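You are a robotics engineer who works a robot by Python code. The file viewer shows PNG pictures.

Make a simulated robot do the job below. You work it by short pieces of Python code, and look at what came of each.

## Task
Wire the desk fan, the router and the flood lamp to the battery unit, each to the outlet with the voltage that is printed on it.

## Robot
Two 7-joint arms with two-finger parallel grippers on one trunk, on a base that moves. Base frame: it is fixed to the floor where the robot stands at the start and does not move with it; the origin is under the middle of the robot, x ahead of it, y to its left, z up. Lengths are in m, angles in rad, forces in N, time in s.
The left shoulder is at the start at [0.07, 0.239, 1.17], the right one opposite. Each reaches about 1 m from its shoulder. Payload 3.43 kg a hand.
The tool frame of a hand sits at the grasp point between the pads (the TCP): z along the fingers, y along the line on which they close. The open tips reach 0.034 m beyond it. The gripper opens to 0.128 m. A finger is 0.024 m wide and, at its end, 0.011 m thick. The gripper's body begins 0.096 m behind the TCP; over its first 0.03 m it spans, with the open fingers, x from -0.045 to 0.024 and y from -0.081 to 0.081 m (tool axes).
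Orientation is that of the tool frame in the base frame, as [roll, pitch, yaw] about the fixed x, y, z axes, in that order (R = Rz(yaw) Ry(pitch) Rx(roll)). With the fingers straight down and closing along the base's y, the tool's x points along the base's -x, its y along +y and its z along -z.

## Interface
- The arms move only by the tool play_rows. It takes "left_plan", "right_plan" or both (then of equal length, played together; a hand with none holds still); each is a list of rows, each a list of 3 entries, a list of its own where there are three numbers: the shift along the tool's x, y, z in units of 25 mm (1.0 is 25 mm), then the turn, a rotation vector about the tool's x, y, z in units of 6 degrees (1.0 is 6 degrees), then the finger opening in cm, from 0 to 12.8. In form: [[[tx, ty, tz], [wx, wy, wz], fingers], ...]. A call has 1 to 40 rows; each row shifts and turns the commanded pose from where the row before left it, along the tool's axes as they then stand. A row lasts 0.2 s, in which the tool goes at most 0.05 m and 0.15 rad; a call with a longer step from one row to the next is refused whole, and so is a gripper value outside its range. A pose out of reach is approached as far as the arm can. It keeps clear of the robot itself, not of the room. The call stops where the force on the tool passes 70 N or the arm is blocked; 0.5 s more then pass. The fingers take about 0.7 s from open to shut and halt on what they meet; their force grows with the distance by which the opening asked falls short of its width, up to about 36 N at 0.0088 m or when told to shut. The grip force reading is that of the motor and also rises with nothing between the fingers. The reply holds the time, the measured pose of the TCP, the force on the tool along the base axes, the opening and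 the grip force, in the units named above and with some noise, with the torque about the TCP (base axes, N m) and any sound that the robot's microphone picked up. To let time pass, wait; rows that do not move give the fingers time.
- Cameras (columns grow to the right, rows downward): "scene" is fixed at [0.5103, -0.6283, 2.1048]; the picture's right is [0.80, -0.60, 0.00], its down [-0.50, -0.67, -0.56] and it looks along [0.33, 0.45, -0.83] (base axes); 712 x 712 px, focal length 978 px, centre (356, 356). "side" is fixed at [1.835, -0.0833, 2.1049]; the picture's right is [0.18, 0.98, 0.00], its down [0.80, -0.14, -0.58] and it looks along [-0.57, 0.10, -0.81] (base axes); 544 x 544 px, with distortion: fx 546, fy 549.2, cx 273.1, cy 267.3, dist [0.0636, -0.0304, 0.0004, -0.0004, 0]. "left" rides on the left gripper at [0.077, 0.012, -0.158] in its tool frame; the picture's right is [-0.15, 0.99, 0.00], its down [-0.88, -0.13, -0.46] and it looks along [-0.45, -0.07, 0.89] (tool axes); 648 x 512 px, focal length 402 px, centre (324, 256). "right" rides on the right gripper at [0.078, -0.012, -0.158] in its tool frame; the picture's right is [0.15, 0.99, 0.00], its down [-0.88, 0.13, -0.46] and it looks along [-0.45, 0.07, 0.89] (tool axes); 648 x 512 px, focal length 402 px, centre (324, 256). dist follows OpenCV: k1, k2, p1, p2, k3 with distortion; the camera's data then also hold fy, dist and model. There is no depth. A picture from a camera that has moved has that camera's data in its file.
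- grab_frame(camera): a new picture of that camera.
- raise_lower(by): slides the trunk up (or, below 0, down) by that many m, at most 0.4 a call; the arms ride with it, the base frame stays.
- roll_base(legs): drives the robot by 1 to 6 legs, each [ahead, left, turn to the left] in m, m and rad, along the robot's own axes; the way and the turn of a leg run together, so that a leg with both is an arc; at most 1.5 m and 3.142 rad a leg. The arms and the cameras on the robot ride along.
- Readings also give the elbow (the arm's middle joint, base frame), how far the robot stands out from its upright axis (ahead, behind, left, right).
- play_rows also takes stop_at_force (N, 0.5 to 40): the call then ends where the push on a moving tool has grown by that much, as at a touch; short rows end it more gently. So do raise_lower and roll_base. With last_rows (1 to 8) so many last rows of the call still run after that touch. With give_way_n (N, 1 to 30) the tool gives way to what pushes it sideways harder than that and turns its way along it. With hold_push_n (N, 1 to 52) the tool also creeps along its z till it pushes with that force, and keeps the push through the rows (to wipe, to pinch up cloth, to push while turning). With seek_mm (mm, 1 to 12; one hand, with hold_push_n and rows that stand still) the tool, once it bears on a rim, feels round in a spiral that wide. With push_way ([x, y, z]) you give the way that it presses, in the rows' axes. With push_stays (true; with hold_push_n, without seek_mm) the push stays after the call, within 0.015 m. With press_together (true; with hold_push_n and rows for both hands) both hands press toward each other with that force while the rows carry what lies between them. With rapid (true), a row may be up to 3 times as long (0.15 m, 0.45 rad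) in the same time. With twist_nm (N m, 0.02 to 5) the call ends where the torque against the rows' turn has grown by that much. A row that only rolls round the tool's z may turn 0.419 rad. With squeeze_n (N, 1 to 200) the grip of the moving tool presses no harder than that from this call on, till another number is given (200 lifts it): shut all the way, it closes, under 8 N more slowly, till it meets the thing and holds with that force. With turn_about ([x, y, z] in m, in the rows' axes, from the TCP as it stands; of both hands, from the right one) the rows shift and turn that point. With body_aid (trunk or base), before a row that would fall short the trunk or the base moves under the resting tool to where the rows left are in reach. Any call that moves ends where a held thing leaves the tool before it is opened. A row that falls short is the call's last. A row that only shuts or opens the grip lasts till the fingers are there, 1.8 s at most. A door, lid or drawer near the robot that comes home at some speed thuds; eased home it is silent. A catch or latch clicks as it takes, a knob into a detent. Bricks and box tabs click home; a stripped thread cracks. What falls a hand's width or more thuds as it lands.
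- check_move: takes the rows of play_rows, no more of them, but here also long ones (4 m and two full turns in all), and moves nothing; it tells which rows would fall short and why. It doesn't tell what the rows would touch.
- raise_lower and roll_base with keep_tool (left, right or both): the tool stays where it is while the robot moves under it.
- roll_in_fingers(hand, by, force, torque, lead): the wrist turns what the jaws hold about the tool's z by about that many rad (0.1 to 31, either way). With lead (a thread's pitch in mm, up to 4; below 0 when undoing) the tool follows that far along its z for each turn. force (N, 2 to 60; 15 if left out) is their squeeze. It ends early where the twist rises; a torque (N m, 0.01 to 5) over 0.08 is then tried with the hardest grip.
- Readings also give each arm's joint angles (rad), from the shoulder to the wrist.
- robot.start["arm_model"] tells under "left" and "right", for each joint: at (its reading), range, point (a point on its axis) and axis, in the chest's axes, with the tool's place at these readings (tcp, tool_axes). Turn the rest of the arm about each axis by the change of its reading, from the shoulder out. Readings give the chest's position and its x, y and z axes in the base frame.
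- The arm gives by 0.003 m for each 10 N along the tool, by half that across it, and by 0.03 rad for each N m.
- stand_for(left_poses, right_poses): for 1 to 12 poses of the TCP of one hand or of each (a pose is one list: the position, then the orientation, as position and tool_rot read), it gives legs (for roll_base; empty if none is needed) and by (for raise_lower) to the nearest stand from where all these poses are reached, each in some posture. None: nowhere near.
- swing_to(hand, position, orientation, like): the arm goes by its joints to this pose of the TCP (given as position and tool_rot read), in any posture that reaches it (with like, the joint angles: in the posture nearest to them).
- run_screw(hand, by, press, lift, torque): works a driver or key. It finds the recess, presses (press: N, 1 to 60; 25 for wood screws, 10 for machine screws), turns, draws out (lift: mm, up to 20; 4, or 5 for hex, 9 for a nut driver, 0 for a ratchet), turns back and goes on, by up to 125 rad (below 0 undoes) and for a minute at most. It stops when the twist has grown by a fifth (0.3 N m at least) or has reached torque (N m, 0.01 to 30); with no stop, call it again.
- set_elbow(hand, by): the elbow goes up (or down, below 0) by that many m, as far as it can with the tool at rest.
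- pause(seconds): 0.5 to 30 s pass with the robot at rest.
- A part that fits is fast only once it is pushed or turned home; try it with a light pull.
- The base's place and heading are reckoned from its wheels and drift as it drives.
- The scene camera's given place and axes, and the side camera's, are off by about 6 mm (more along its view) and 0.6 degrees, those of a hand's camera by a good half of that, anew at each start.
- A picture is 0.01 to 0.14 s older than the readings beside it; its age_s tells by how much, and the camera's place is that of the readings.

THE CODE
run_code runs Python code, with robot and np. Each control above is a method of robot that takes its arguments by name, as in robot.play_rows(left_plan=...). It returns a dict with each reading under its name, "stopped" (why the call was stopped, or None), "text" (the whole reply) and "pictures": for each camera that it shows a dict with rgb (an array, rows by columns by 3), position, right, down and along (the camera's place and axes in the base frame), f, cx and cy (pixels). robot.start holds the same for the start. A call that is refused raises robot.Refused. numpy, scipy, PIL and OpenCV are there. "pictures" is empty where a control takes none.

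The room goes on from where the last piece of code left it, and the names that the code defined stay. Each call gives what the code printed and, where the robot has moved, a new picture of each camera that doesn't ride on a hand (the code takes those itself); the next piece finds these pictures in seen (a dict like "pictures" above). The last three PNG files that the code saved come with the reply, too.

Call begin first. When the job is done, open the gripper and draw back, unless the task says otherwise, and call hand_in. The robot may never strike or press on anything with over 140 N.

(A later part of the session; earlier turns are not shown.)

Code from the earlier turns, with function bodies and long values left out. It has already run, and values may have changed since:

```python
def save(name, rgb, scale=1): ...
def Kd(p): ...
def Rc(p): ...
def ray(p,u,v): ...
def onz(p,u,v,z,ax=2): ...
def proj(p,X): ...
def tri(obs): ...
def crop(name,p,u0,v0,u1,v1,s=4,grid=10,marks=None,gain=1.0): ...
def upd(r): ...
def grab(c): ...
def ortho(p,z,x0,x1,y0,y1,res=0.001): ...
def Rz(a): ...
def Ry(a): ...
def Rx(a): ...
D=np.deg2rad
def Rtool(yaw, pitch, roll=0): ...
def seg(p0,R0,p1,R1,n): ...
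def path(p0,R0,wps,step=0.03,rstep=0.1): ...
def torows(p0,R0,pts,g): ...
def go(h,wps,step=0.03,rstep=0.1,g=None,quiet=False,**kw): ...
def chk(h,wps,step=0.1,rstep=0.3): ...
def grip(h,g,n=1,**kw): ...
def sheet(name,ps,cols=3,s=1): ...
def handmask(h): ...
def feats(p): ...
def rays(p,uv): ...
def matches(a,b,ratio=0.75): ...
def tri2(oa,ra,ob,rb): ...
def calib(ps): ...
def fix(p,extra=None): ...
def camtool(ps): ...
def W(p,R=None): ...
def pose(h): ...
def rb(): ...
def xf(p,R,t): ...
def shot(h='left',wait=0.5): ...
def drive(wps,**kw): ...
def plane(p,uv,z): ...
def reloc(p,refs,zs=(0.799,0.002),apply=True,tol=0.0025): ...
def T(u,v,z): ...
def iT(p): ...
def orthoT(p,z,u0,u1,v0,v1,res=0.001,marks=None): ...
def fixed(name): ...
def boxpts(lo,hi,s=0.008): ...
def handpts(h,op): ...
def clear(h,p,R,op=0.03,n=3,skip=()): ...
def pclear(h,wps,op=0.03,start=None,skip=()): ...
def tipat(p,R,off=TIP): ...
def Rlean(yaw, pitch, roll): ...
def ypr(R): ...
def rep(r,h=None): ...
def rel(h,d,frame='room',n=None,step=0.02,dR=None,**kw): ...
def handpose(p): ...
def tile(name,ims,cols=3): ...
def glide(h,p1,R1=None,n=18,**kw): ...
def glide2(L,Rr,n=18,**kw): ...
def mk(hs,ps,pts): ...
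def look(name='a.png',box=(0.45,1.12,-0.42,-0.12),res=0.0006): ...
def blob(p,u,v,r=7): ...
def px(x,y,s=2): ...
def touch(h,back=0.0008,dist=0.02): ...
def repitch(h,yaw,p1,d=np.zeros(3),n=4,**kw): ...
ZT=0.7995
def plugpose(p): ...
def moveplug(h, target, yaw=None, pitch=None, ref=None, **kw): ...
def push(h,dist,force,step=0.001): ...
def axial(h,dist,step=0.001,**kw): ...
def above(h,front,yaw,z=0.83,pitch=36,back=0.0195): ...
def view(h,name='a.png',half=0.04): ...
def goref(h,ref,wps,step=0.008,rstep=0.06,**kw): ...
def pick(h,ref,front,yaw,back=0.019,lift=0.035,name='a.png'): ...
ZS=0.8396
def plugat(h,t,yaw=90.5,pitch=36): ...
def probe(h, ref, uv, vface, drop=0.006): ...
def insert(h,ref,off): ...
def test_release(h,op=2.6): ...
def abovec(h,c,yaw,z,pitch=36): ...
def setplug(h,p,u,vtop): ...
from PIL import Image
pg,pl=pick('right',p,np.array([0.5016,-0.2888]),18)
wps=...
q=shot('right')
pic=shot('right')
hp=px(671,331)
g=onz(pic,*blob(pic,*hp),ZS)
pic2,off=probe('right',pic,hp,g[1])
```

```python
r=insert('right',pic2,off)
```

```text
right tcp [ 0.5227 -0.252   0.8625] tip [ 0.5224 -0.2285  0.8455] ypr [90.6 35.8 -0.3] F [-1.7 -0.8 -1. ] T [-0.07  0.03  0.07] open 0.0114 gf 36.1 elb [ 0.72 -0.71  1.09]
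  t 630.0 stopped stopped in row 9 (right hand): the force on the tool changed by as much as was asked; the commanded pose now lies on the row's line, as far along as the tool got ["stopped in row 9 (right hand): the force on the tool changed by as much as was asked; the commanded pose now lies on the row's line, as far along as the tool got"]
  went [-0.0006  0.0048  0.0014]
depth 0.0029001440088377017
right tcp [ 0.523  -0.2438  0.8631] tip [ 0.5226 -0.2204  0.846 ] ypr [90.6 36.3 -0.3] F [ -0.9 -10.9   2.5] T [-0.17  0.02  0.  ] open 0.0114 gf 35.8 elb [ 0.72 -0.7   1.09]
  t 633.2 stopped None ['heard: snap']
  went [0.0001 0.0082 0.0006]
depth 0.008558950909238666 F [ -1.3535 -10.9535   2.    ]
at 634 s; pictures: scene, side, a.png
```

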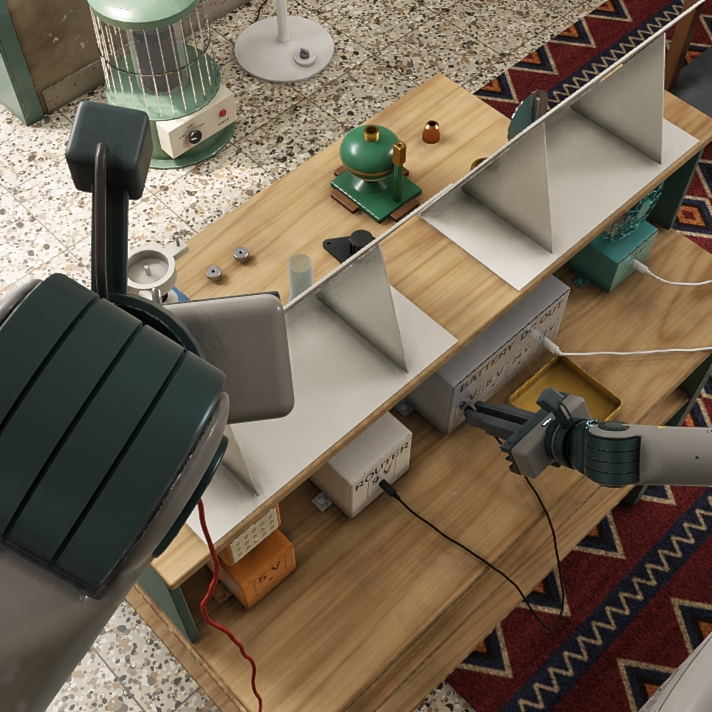

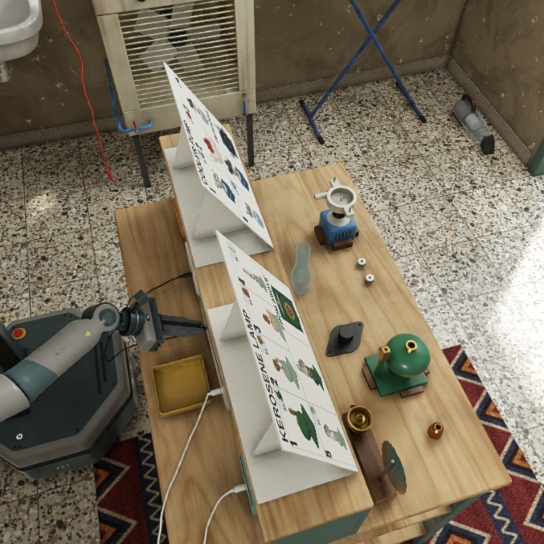

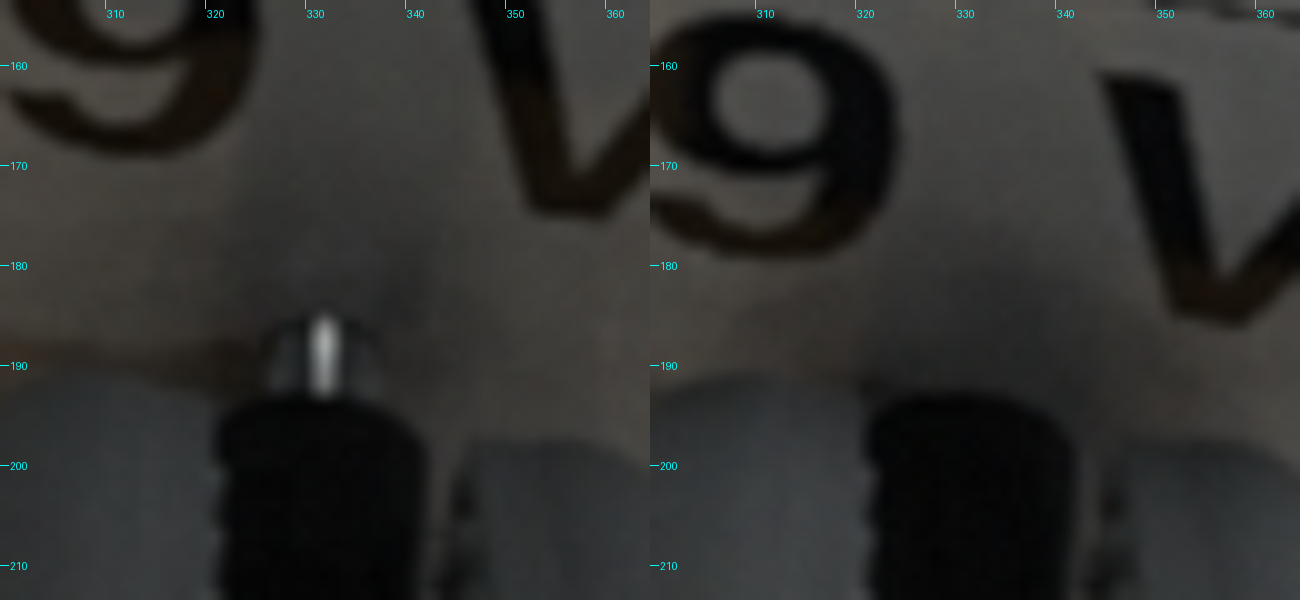

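```python
test_release('right')
rel('right',[0.02,-0.04,0.05])
q=shot('right'); Image.fromarray(q['rgb']).resize((1296,1024),Image.LANCZOS).save('b.png')
ql=shot('left'); Image.fromarray(ql['rgb']).resize((1296,1024),Image.LANCZOS).save('c.png')
print(pose('left'),rb())
```

```text
axial -0.0047 tip [ 0.522  -0.1931  0.8384] F [-1.  -1.5 -1.2] []
axial -0.0007 tip [ 0.5219 -0.1931  0.8385] F [-1.6 -1.5  0. ] []
axial -0.0007 tip [ 0.522  -0.1931  0.8385] F [-1.2  1.6 -0.3] []
axial 0.004 tip [ 0.5219 -0.1931  0.8384] F [ 0.6 -4.9  1.1] []
axial -0.002 tip [ 0.5218 -0.193   0.8386] F [ 0.7 -3.3  1.3] []
right tcp [ 0.524  -0.2447  0.8611] tip [ 0.5236 -0.2213  0.844 ] ypr [90.6 36.1 -0.4] F [-0.2  0.1  0.8] T [ 0.    0.   -0.01] open 0.0255 gf 0.0 elb [ 0.72 -0.7   1.09]
  t 642.0 stopped None []
right tcp [ 0.5417 -0.2973  0.9482] tip [ 0.5412 -0.2739  0.9311] ypr [90.8 36.2 -0.4] F [ 0.8 -0.6  1.1] T [-0.03 -0.01  0.  ] open 0.0255 gf 0.1 elb [ 0.77 -0.74  1.14]
  t 645.3 stopped None []
(array([ 0.006 , -0.3494,  1.6893]), array([[ 0.4302,  0.8179,  0.382 ],
       [ 0.6076, -0.5754,  0.5475],
       [ 0.6676, -0.0034, -0.7445]])) (array([ 0.2125, -0.7809,  0.    ]), array([[ 0.0151, -0.9999,  0.    ],
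       [ 0.9999,  0.0151,  0.    ],
       [ 0.    ,  0.    ,  1.    ]]), np.float64(1.5556937821241617))
at 646 s; pictures: scene, side, b.png, c.png
```

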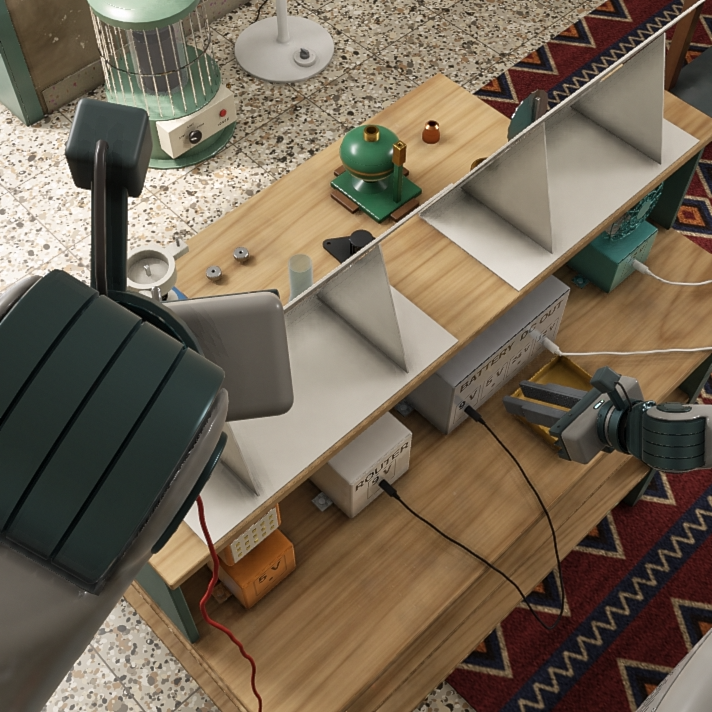

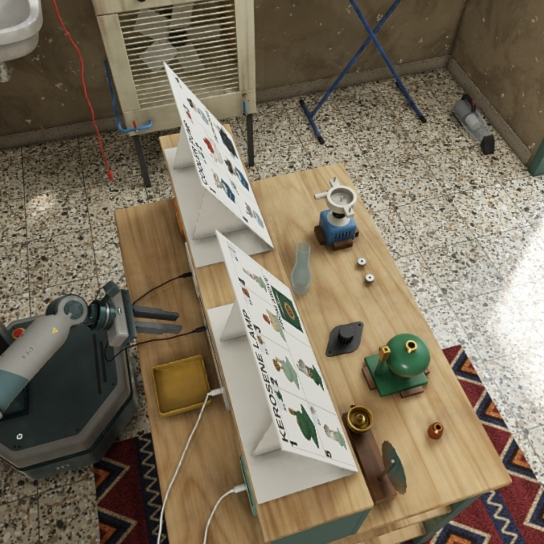

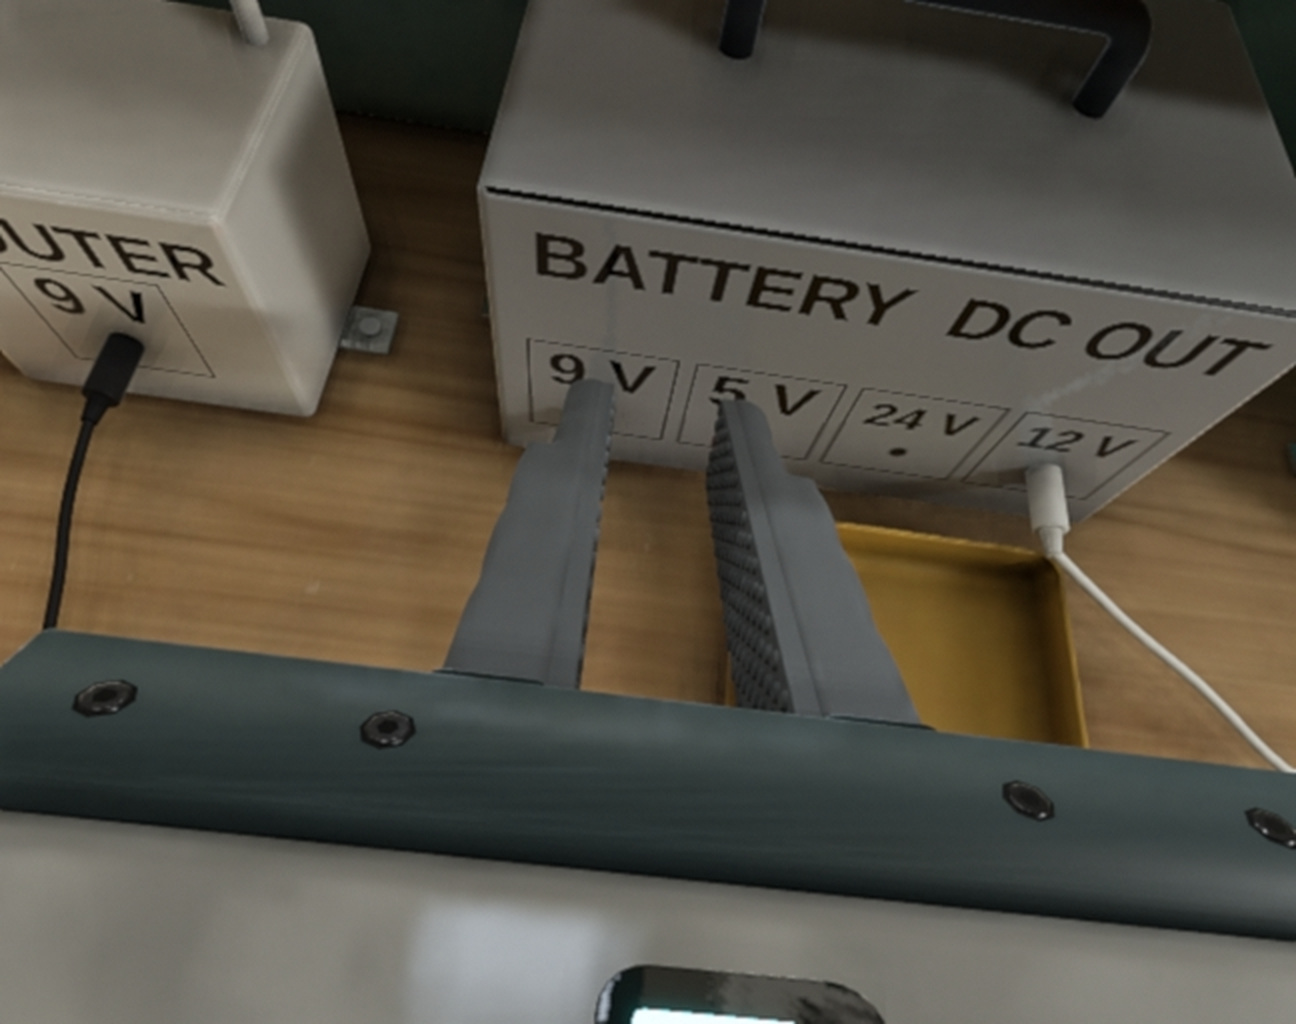

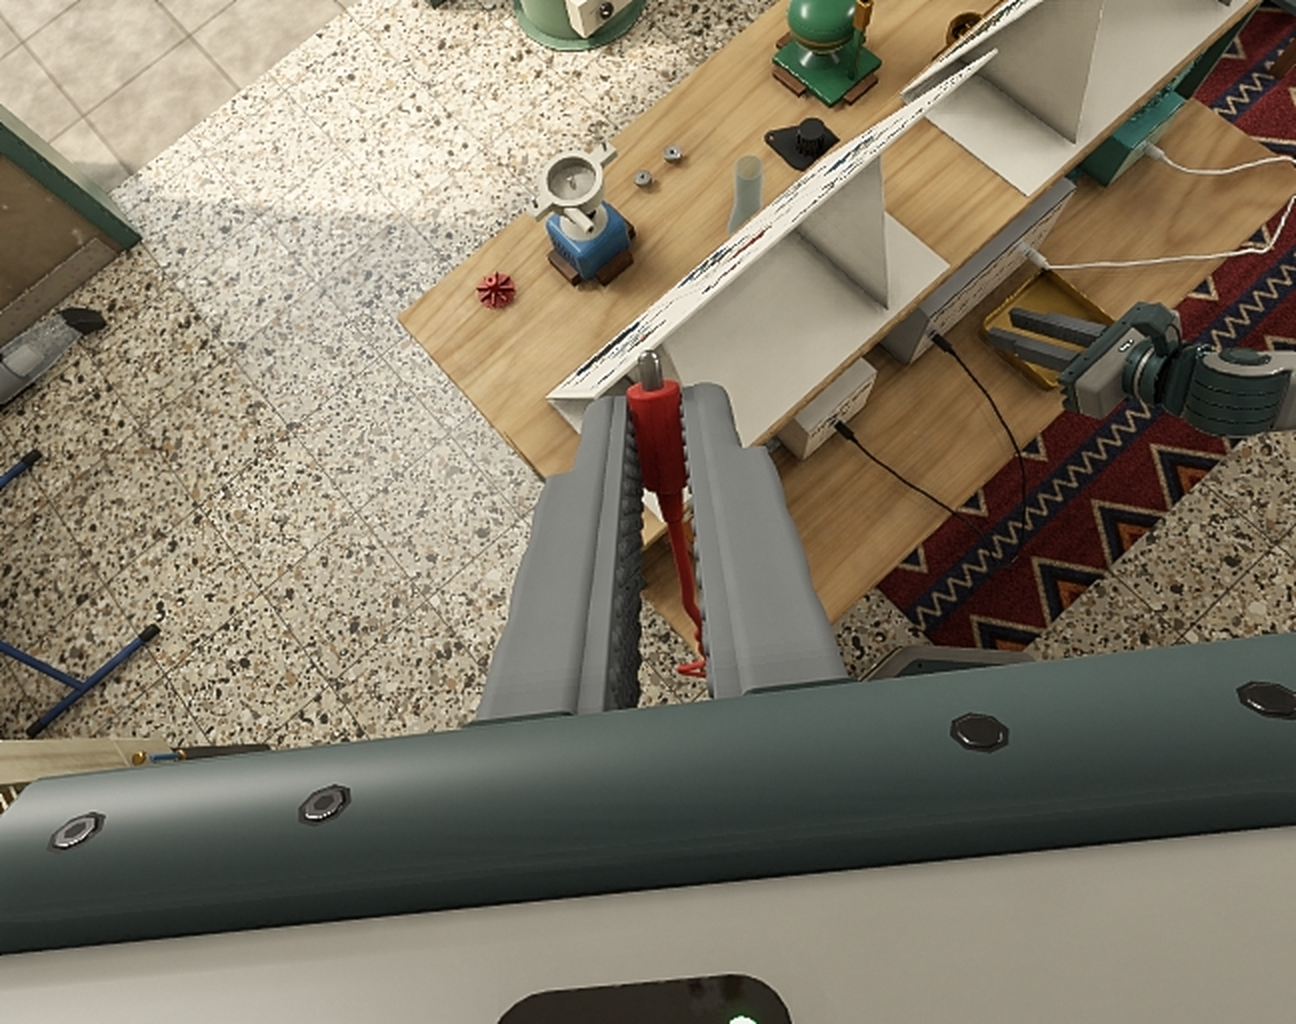

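```python
for fr,yaw in (((0.29,-0.27),30),((0.29,-0.27),20),((0.25,-0.27),30),((0.25,-0.27),20),((0.20,-0.27),35),((0.132,-0.225),90)):
    wps=[above('right',np.array([0.45,-0.30]),60,0.92),above('right',np.array(fr),yaw,0.88),above('right',np.array(fr),yaw,0.80)]
    print(fr,yaw); r=chk('right',wps)
look('a.png',(-0.05,0.75,-0.55,-0.12),0.0007)
s=fixed('side'); 
print(robot.pause(seconds=0.5)['text'])
```

```text
(0.29, -0.27) 30
5 rows: every row is in reach
(0.29, -0.27) 20
6 rows: every row is in reach
(0.25, -0.27) 30
6 rows: every row is in reach
(0.25, -0.27) 20
6 rows: every row is in reach
(0.2, -0.27) 35
6 rows: right hand would fall short: row 6 (row 6: the arm would meet the robot's body; short by 0.005 m and 0.0 rad; another posture of the arm reaches the last pose; with body_aid the robot looks for a place from which the rows are in reach)
(0.132, -0.225) 90
7 rows: every row is in reach
time_s: 647.3
left_position: [0.6661, -0.3747, 1.6893]
left_tool_rot: [-3.137, -0.731, 0.996]
left_ft_force: [-0.5, -0.2, 0.8]
left_mean force: [-0.23, -0.48, -0.31]
left_ft_torque: [-0.02, -0.01, 0.0]
left_opening: 0.0117
left_grasp_force: 22.9
left_joint angles: [2.398, 0.89, -1.183, 1.906, -1.091, 1.677, 0.686]
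left_elbow: [0.3288, -0.5531, 1.6457]
right_position: [1.1993, -0.3005, 0.9481]
right_tool_rot: [-3.13, -0.941, 1.615]
right_ft_force: [0.2, 0.2, -0.2]
right_mean force: [0.04, -0.16, 0.31]
right_ft_torque: [-0.03, 0.03, 0.0]
right_opening: 0.0255
right_grasp_force: 0.0
right_joint angles: [-0.147, 0.897, -0.567, 2.203, -0.201, -0.92, -2.025]
right_elbow: [1.4496, -0.728, 1.138]
trunk travel left (down, up): [-0.901, 0.039]
robot x, y, heading: [0.8903, -0.7972, 1.597]
stands out: [0.524, 0.299, 0.635, 0.65]
chest position: [0.8895, -0.7949, 1.4214]
chest axes: [[-0.027, 0.9996, -0.0021], [-0.9996, -0.027, 0.0001], [0.0, 0.0021, 1.0]]
at 647 s; pictures: scene, side, a.png
```

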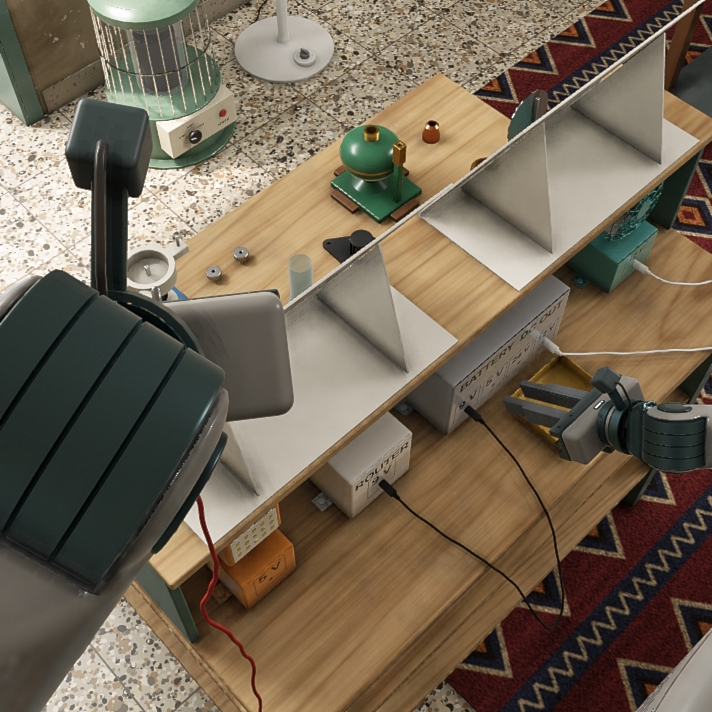

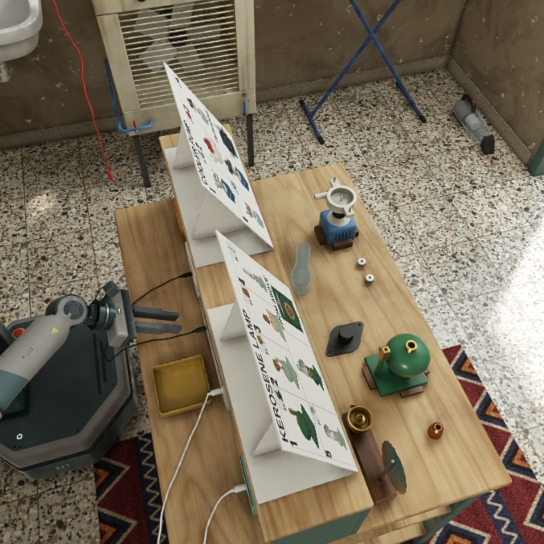

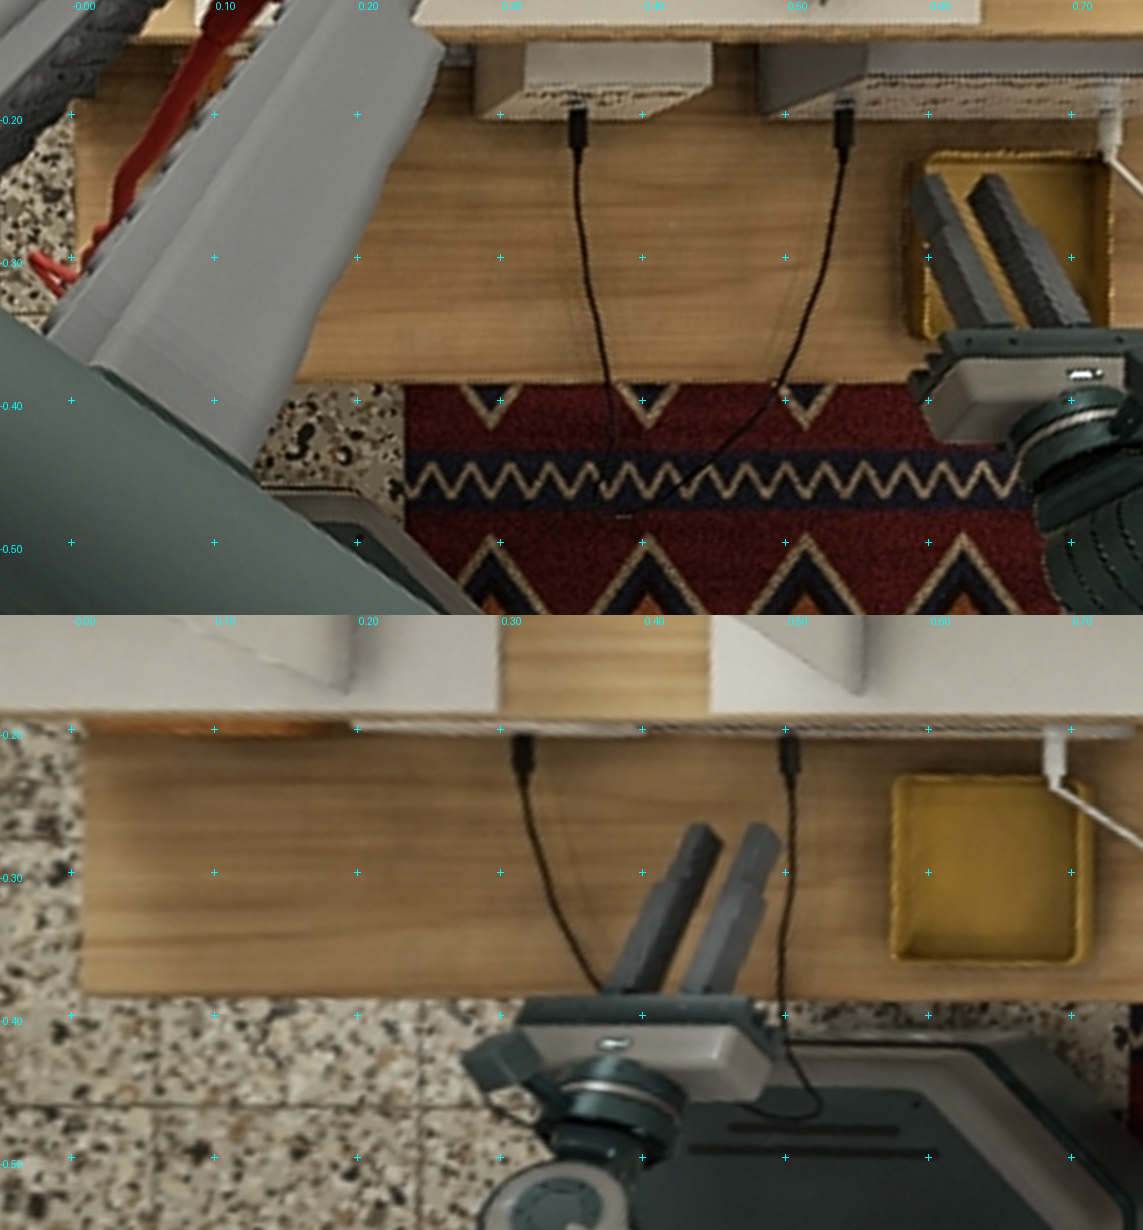

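```python
Rl=Rtool(D(55),D(48))
w=tipat(np.array([0.31,-0.24,1.62]),Rl)
print(w); chk('left',[w])
print(pclear('left',[w],0.012))
glide('left',w[0],w[1],n=30)
robot.pause(seconds=3)
s=fixed('side'); sc=fixed('scene')
Image.fromarray(sc['rgb']).resize((1424,1424),Image.LANCZOS).save('a.png')
Image.fromarray(s['rgb']).crop((0,60,272,400)).resize((1088,1360),Image.LANCZOS).save('b.png')
```

```text
(array([ 0.2989, -0.2559,  1.6416]), array([[ 0.4263,  0.8192,  0.3838],
       [ 0.6087, -0.5736,  0.5481],
       [ 0.6691, -0.    , -0.7431]]))
4 rows: every row is in reach
0 [ 0.2989 -0.2559  1.6416] min (0.285, 'finger', 'card5') end [(0.285, 'finger', 'card5'), (0.286, 'finger', 'card_top')]
None
left tcp [ 0.2969 -0.2601  1.6442] tip [ 0.308  -0.2441  1.6226] ypr [54.9 48.  -0.3] F [-0.2 -0.3  0. ] T [-0.03  0.01  0.  ] open 0.0117 gf 22.8 elb [-0.12 -0.4   1.71]
  t 654.7 stopped None []
at 658 s; pictures: scene, side, a.png, b.png
```

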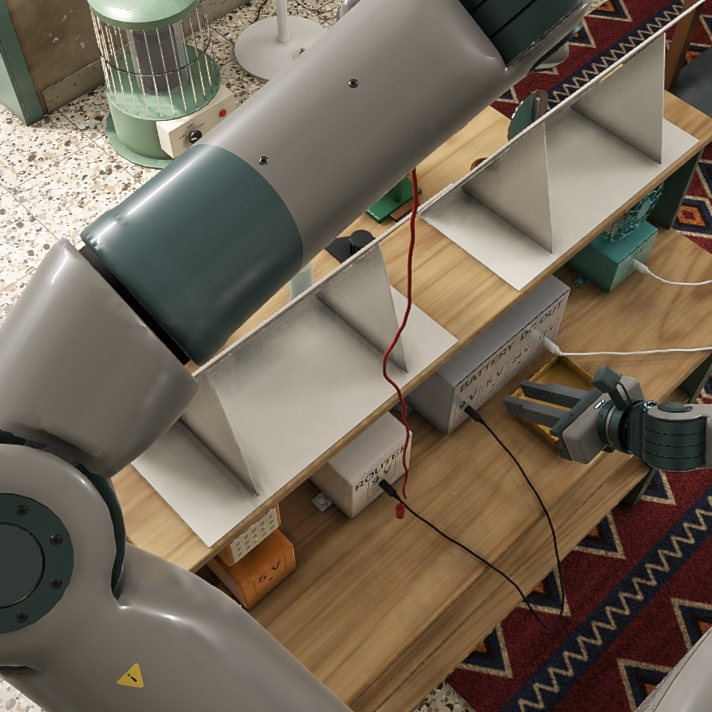

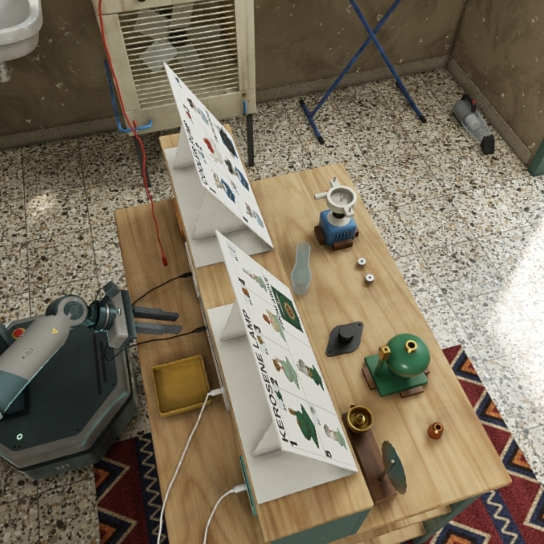

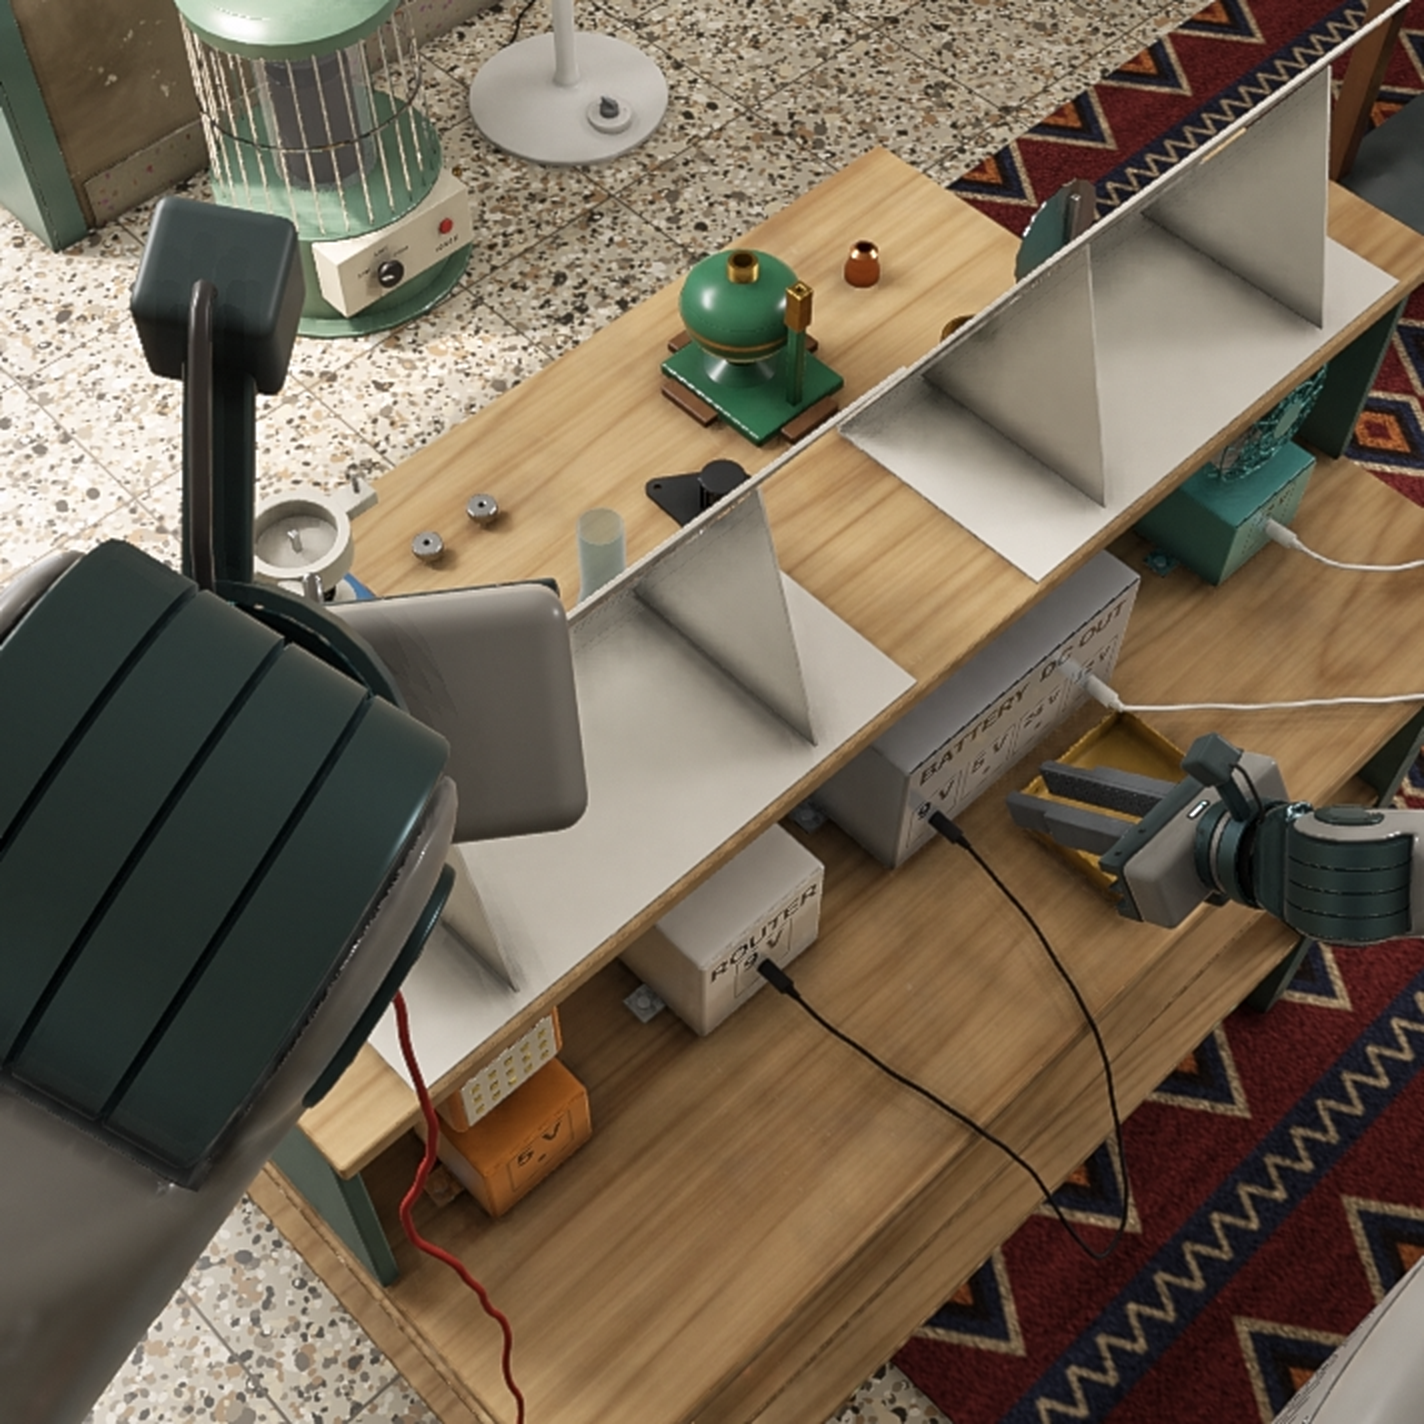

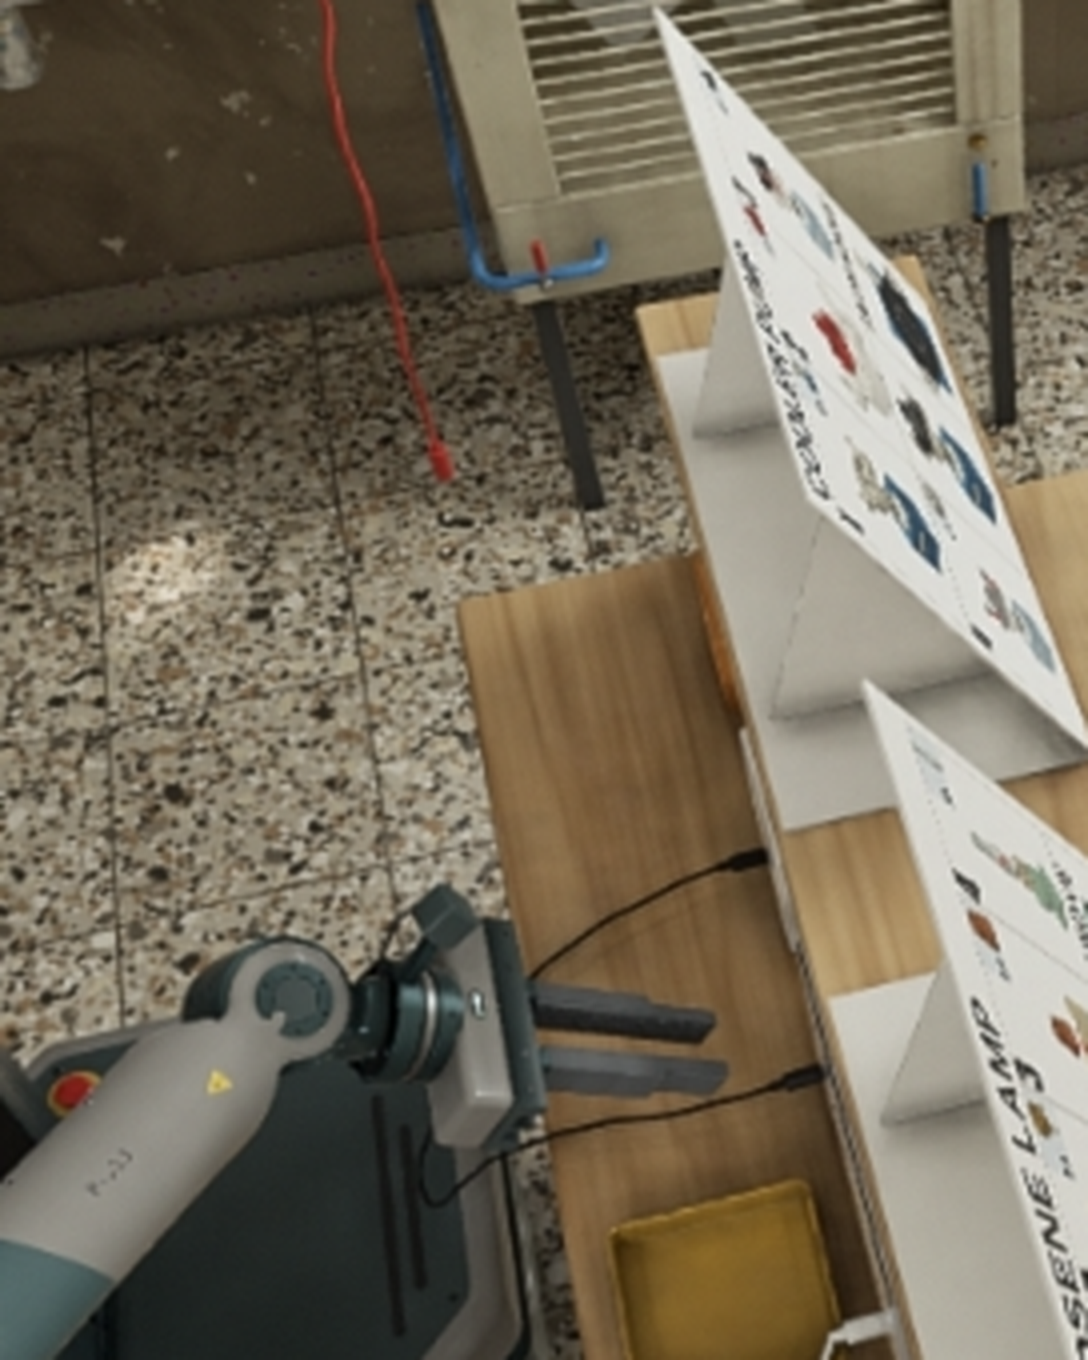

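```python
s=fixed('side'); sc=fixed('scene')
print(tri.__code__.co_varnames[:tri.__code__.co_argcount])
try:
    print(tri([(sc,400,513),(s,164.5,262)]))
    print(tri([(sc,388,488),(s,187,275)]))
except Exception as e:
    print('err',e)
for z in (0.86,0.88,0.90,0.92): print(z,onz(sc,400,513,z),onz(s,164.5,262,z))
```

```text
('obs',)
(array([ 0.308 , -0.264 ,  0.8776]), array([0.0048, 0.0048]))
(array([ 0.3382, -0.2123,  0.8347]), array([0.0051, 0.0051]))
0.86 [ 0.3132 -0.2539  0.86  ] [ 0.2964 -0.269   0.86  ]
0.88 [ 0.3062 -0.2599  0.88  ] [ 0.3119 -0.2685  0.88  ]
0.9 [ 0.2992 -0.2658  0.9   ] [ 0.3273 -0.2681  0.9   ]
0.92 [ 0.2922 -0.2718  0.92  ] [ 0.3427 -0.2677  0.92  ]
at 658 s; pictures: none, as the robot has not moved
```

```python
w1=tipat(np.array([0.30,-0.245,1.578]),Rl)
w2=tipat(np.array([0.17,-0.27,1.455]),Rtool(D(55),D(54)))
w3=tipat(np.array([0.04,-0.29,1.335]),Rtool(D(55),D(60)))
chk('left',[w1,w2,w3]); print(pclear('left',[w1,w2,w3],0.012))
glide('left',w1[0],w1[1],n=10)
robot.pause(seconds=2)
glide('left',w2[0],w2[1],n=20)
robot.pause(seconds=1)
```

```text
5 rows: every row is in reach
0 [ 0.2889 -0.2609  1.5996] min (0.244, 'finger', 'card5') end [(0.244, 'finger', 'card5'), (0.246, 'finger', 'card_top')]
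1 [ 0.1602 -0.284   1.4785] min (0.139, 'finger', 'card5') end [(0.139, 'finger', 'card5'), (0.149, 'finger', 'card_top')]
2 [ 0.0317 -0.3019  1.3601] min (0.082, 'finger', 'card5') end [(0.085, 'finger', 'card5'), (0.101, 'finger', 'card4')]
None
left tcp [ 0.2886 -0.2613  1.5979] tip [ 0.2998 -0.2455  1.5763] ypr [55.  48.1  0.2] F [-1.  -0.1 -0.1] T [-0.05 -0.02 -0.01] open 0.0117 gf 23.4 elb [-0.13 -0.39  1.69]
  t 665.2 stopped None []
left tcp [ 0.1608 -0.2845  1.4796] tip [ 0.1706 -0.2704  1.4562] ypr [55.1 53.7 -0. ] F [0.9 0.5 0.2] T [-0.   -0.02  0.  ] open 0.0117 gf 23.1 elb [-0.25 -0.4   1.62]
  t 672.3 stopped None []
at 674 s; pictures: scene, side
```

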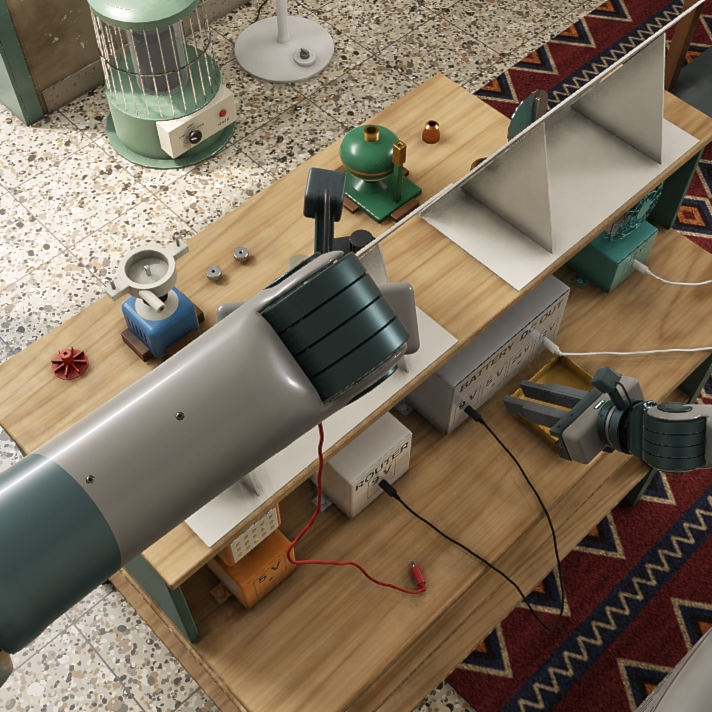

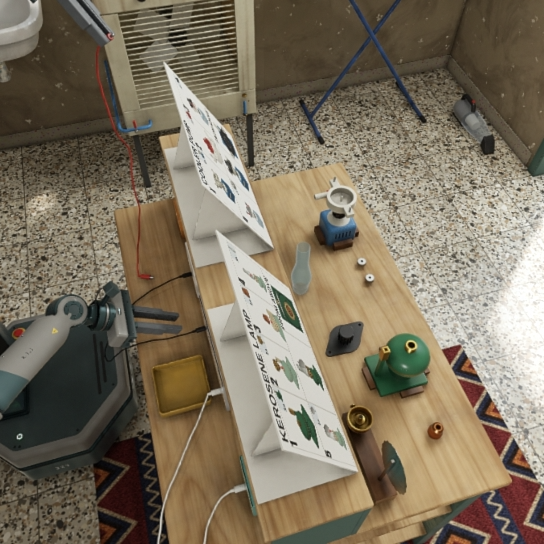

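```python
s=fixed('side'); sc=fixed('scene')
a=onz(sc,414,566,ZT+0.006); b=onz(sc,422,586,ZT+0.006); print(a,b,np.degrees(np.arctan2(*(a-b)[1::-1])))
wps=[above('right',np.array([0.42,-0.29]),85,0.92),above('right',a[:2],78,0.89)]
print(pclear('right',wps,0.028)); chk('right',wps)
go('right',wps,g=2.8,step=0.02)
p=view('right',half=0.06)
Image.fromarray(p['rgb']).resize((1296,1024),Image.LANCZOS).save('b.png')
```

```text
[ 0.2897 -0.308   0.8055] [ 0.277  -0.336   0.8055] 65.58134828712322
0 [ 0.4165 -0.3298  0.9497] min (0.064, 'finger', 'battery') end [(0.095, 'finger', 'router'), (0.1, 'finger', 'battery')]
1 [ 0.2814 -0.3471  0.9197] min (0.096, 'finger', 'router') end [(0.107, 'finger', 'router'), (0.132, 'finger', 'flood')]
None
4 rows: every row is in reach
right tcp [ 0.2805 -0.3476  0.9174] tip [ 0.2856 -0.3247  0.9003] ypr [77.6 36.1  0.3] F [-0.3 -0.8 -0.2] T [ 0.01 -0.02 -0.03] open 0.0278 gf 0.1 elb [ 0.5  -0.75  1.  ]
  t 677.9 stopped None []
corner [ 0.2833 -0.3283  0.8874] [77.7 36.1  0.3]
at 678 s; pictures: scene, side, a.png, b.png
```

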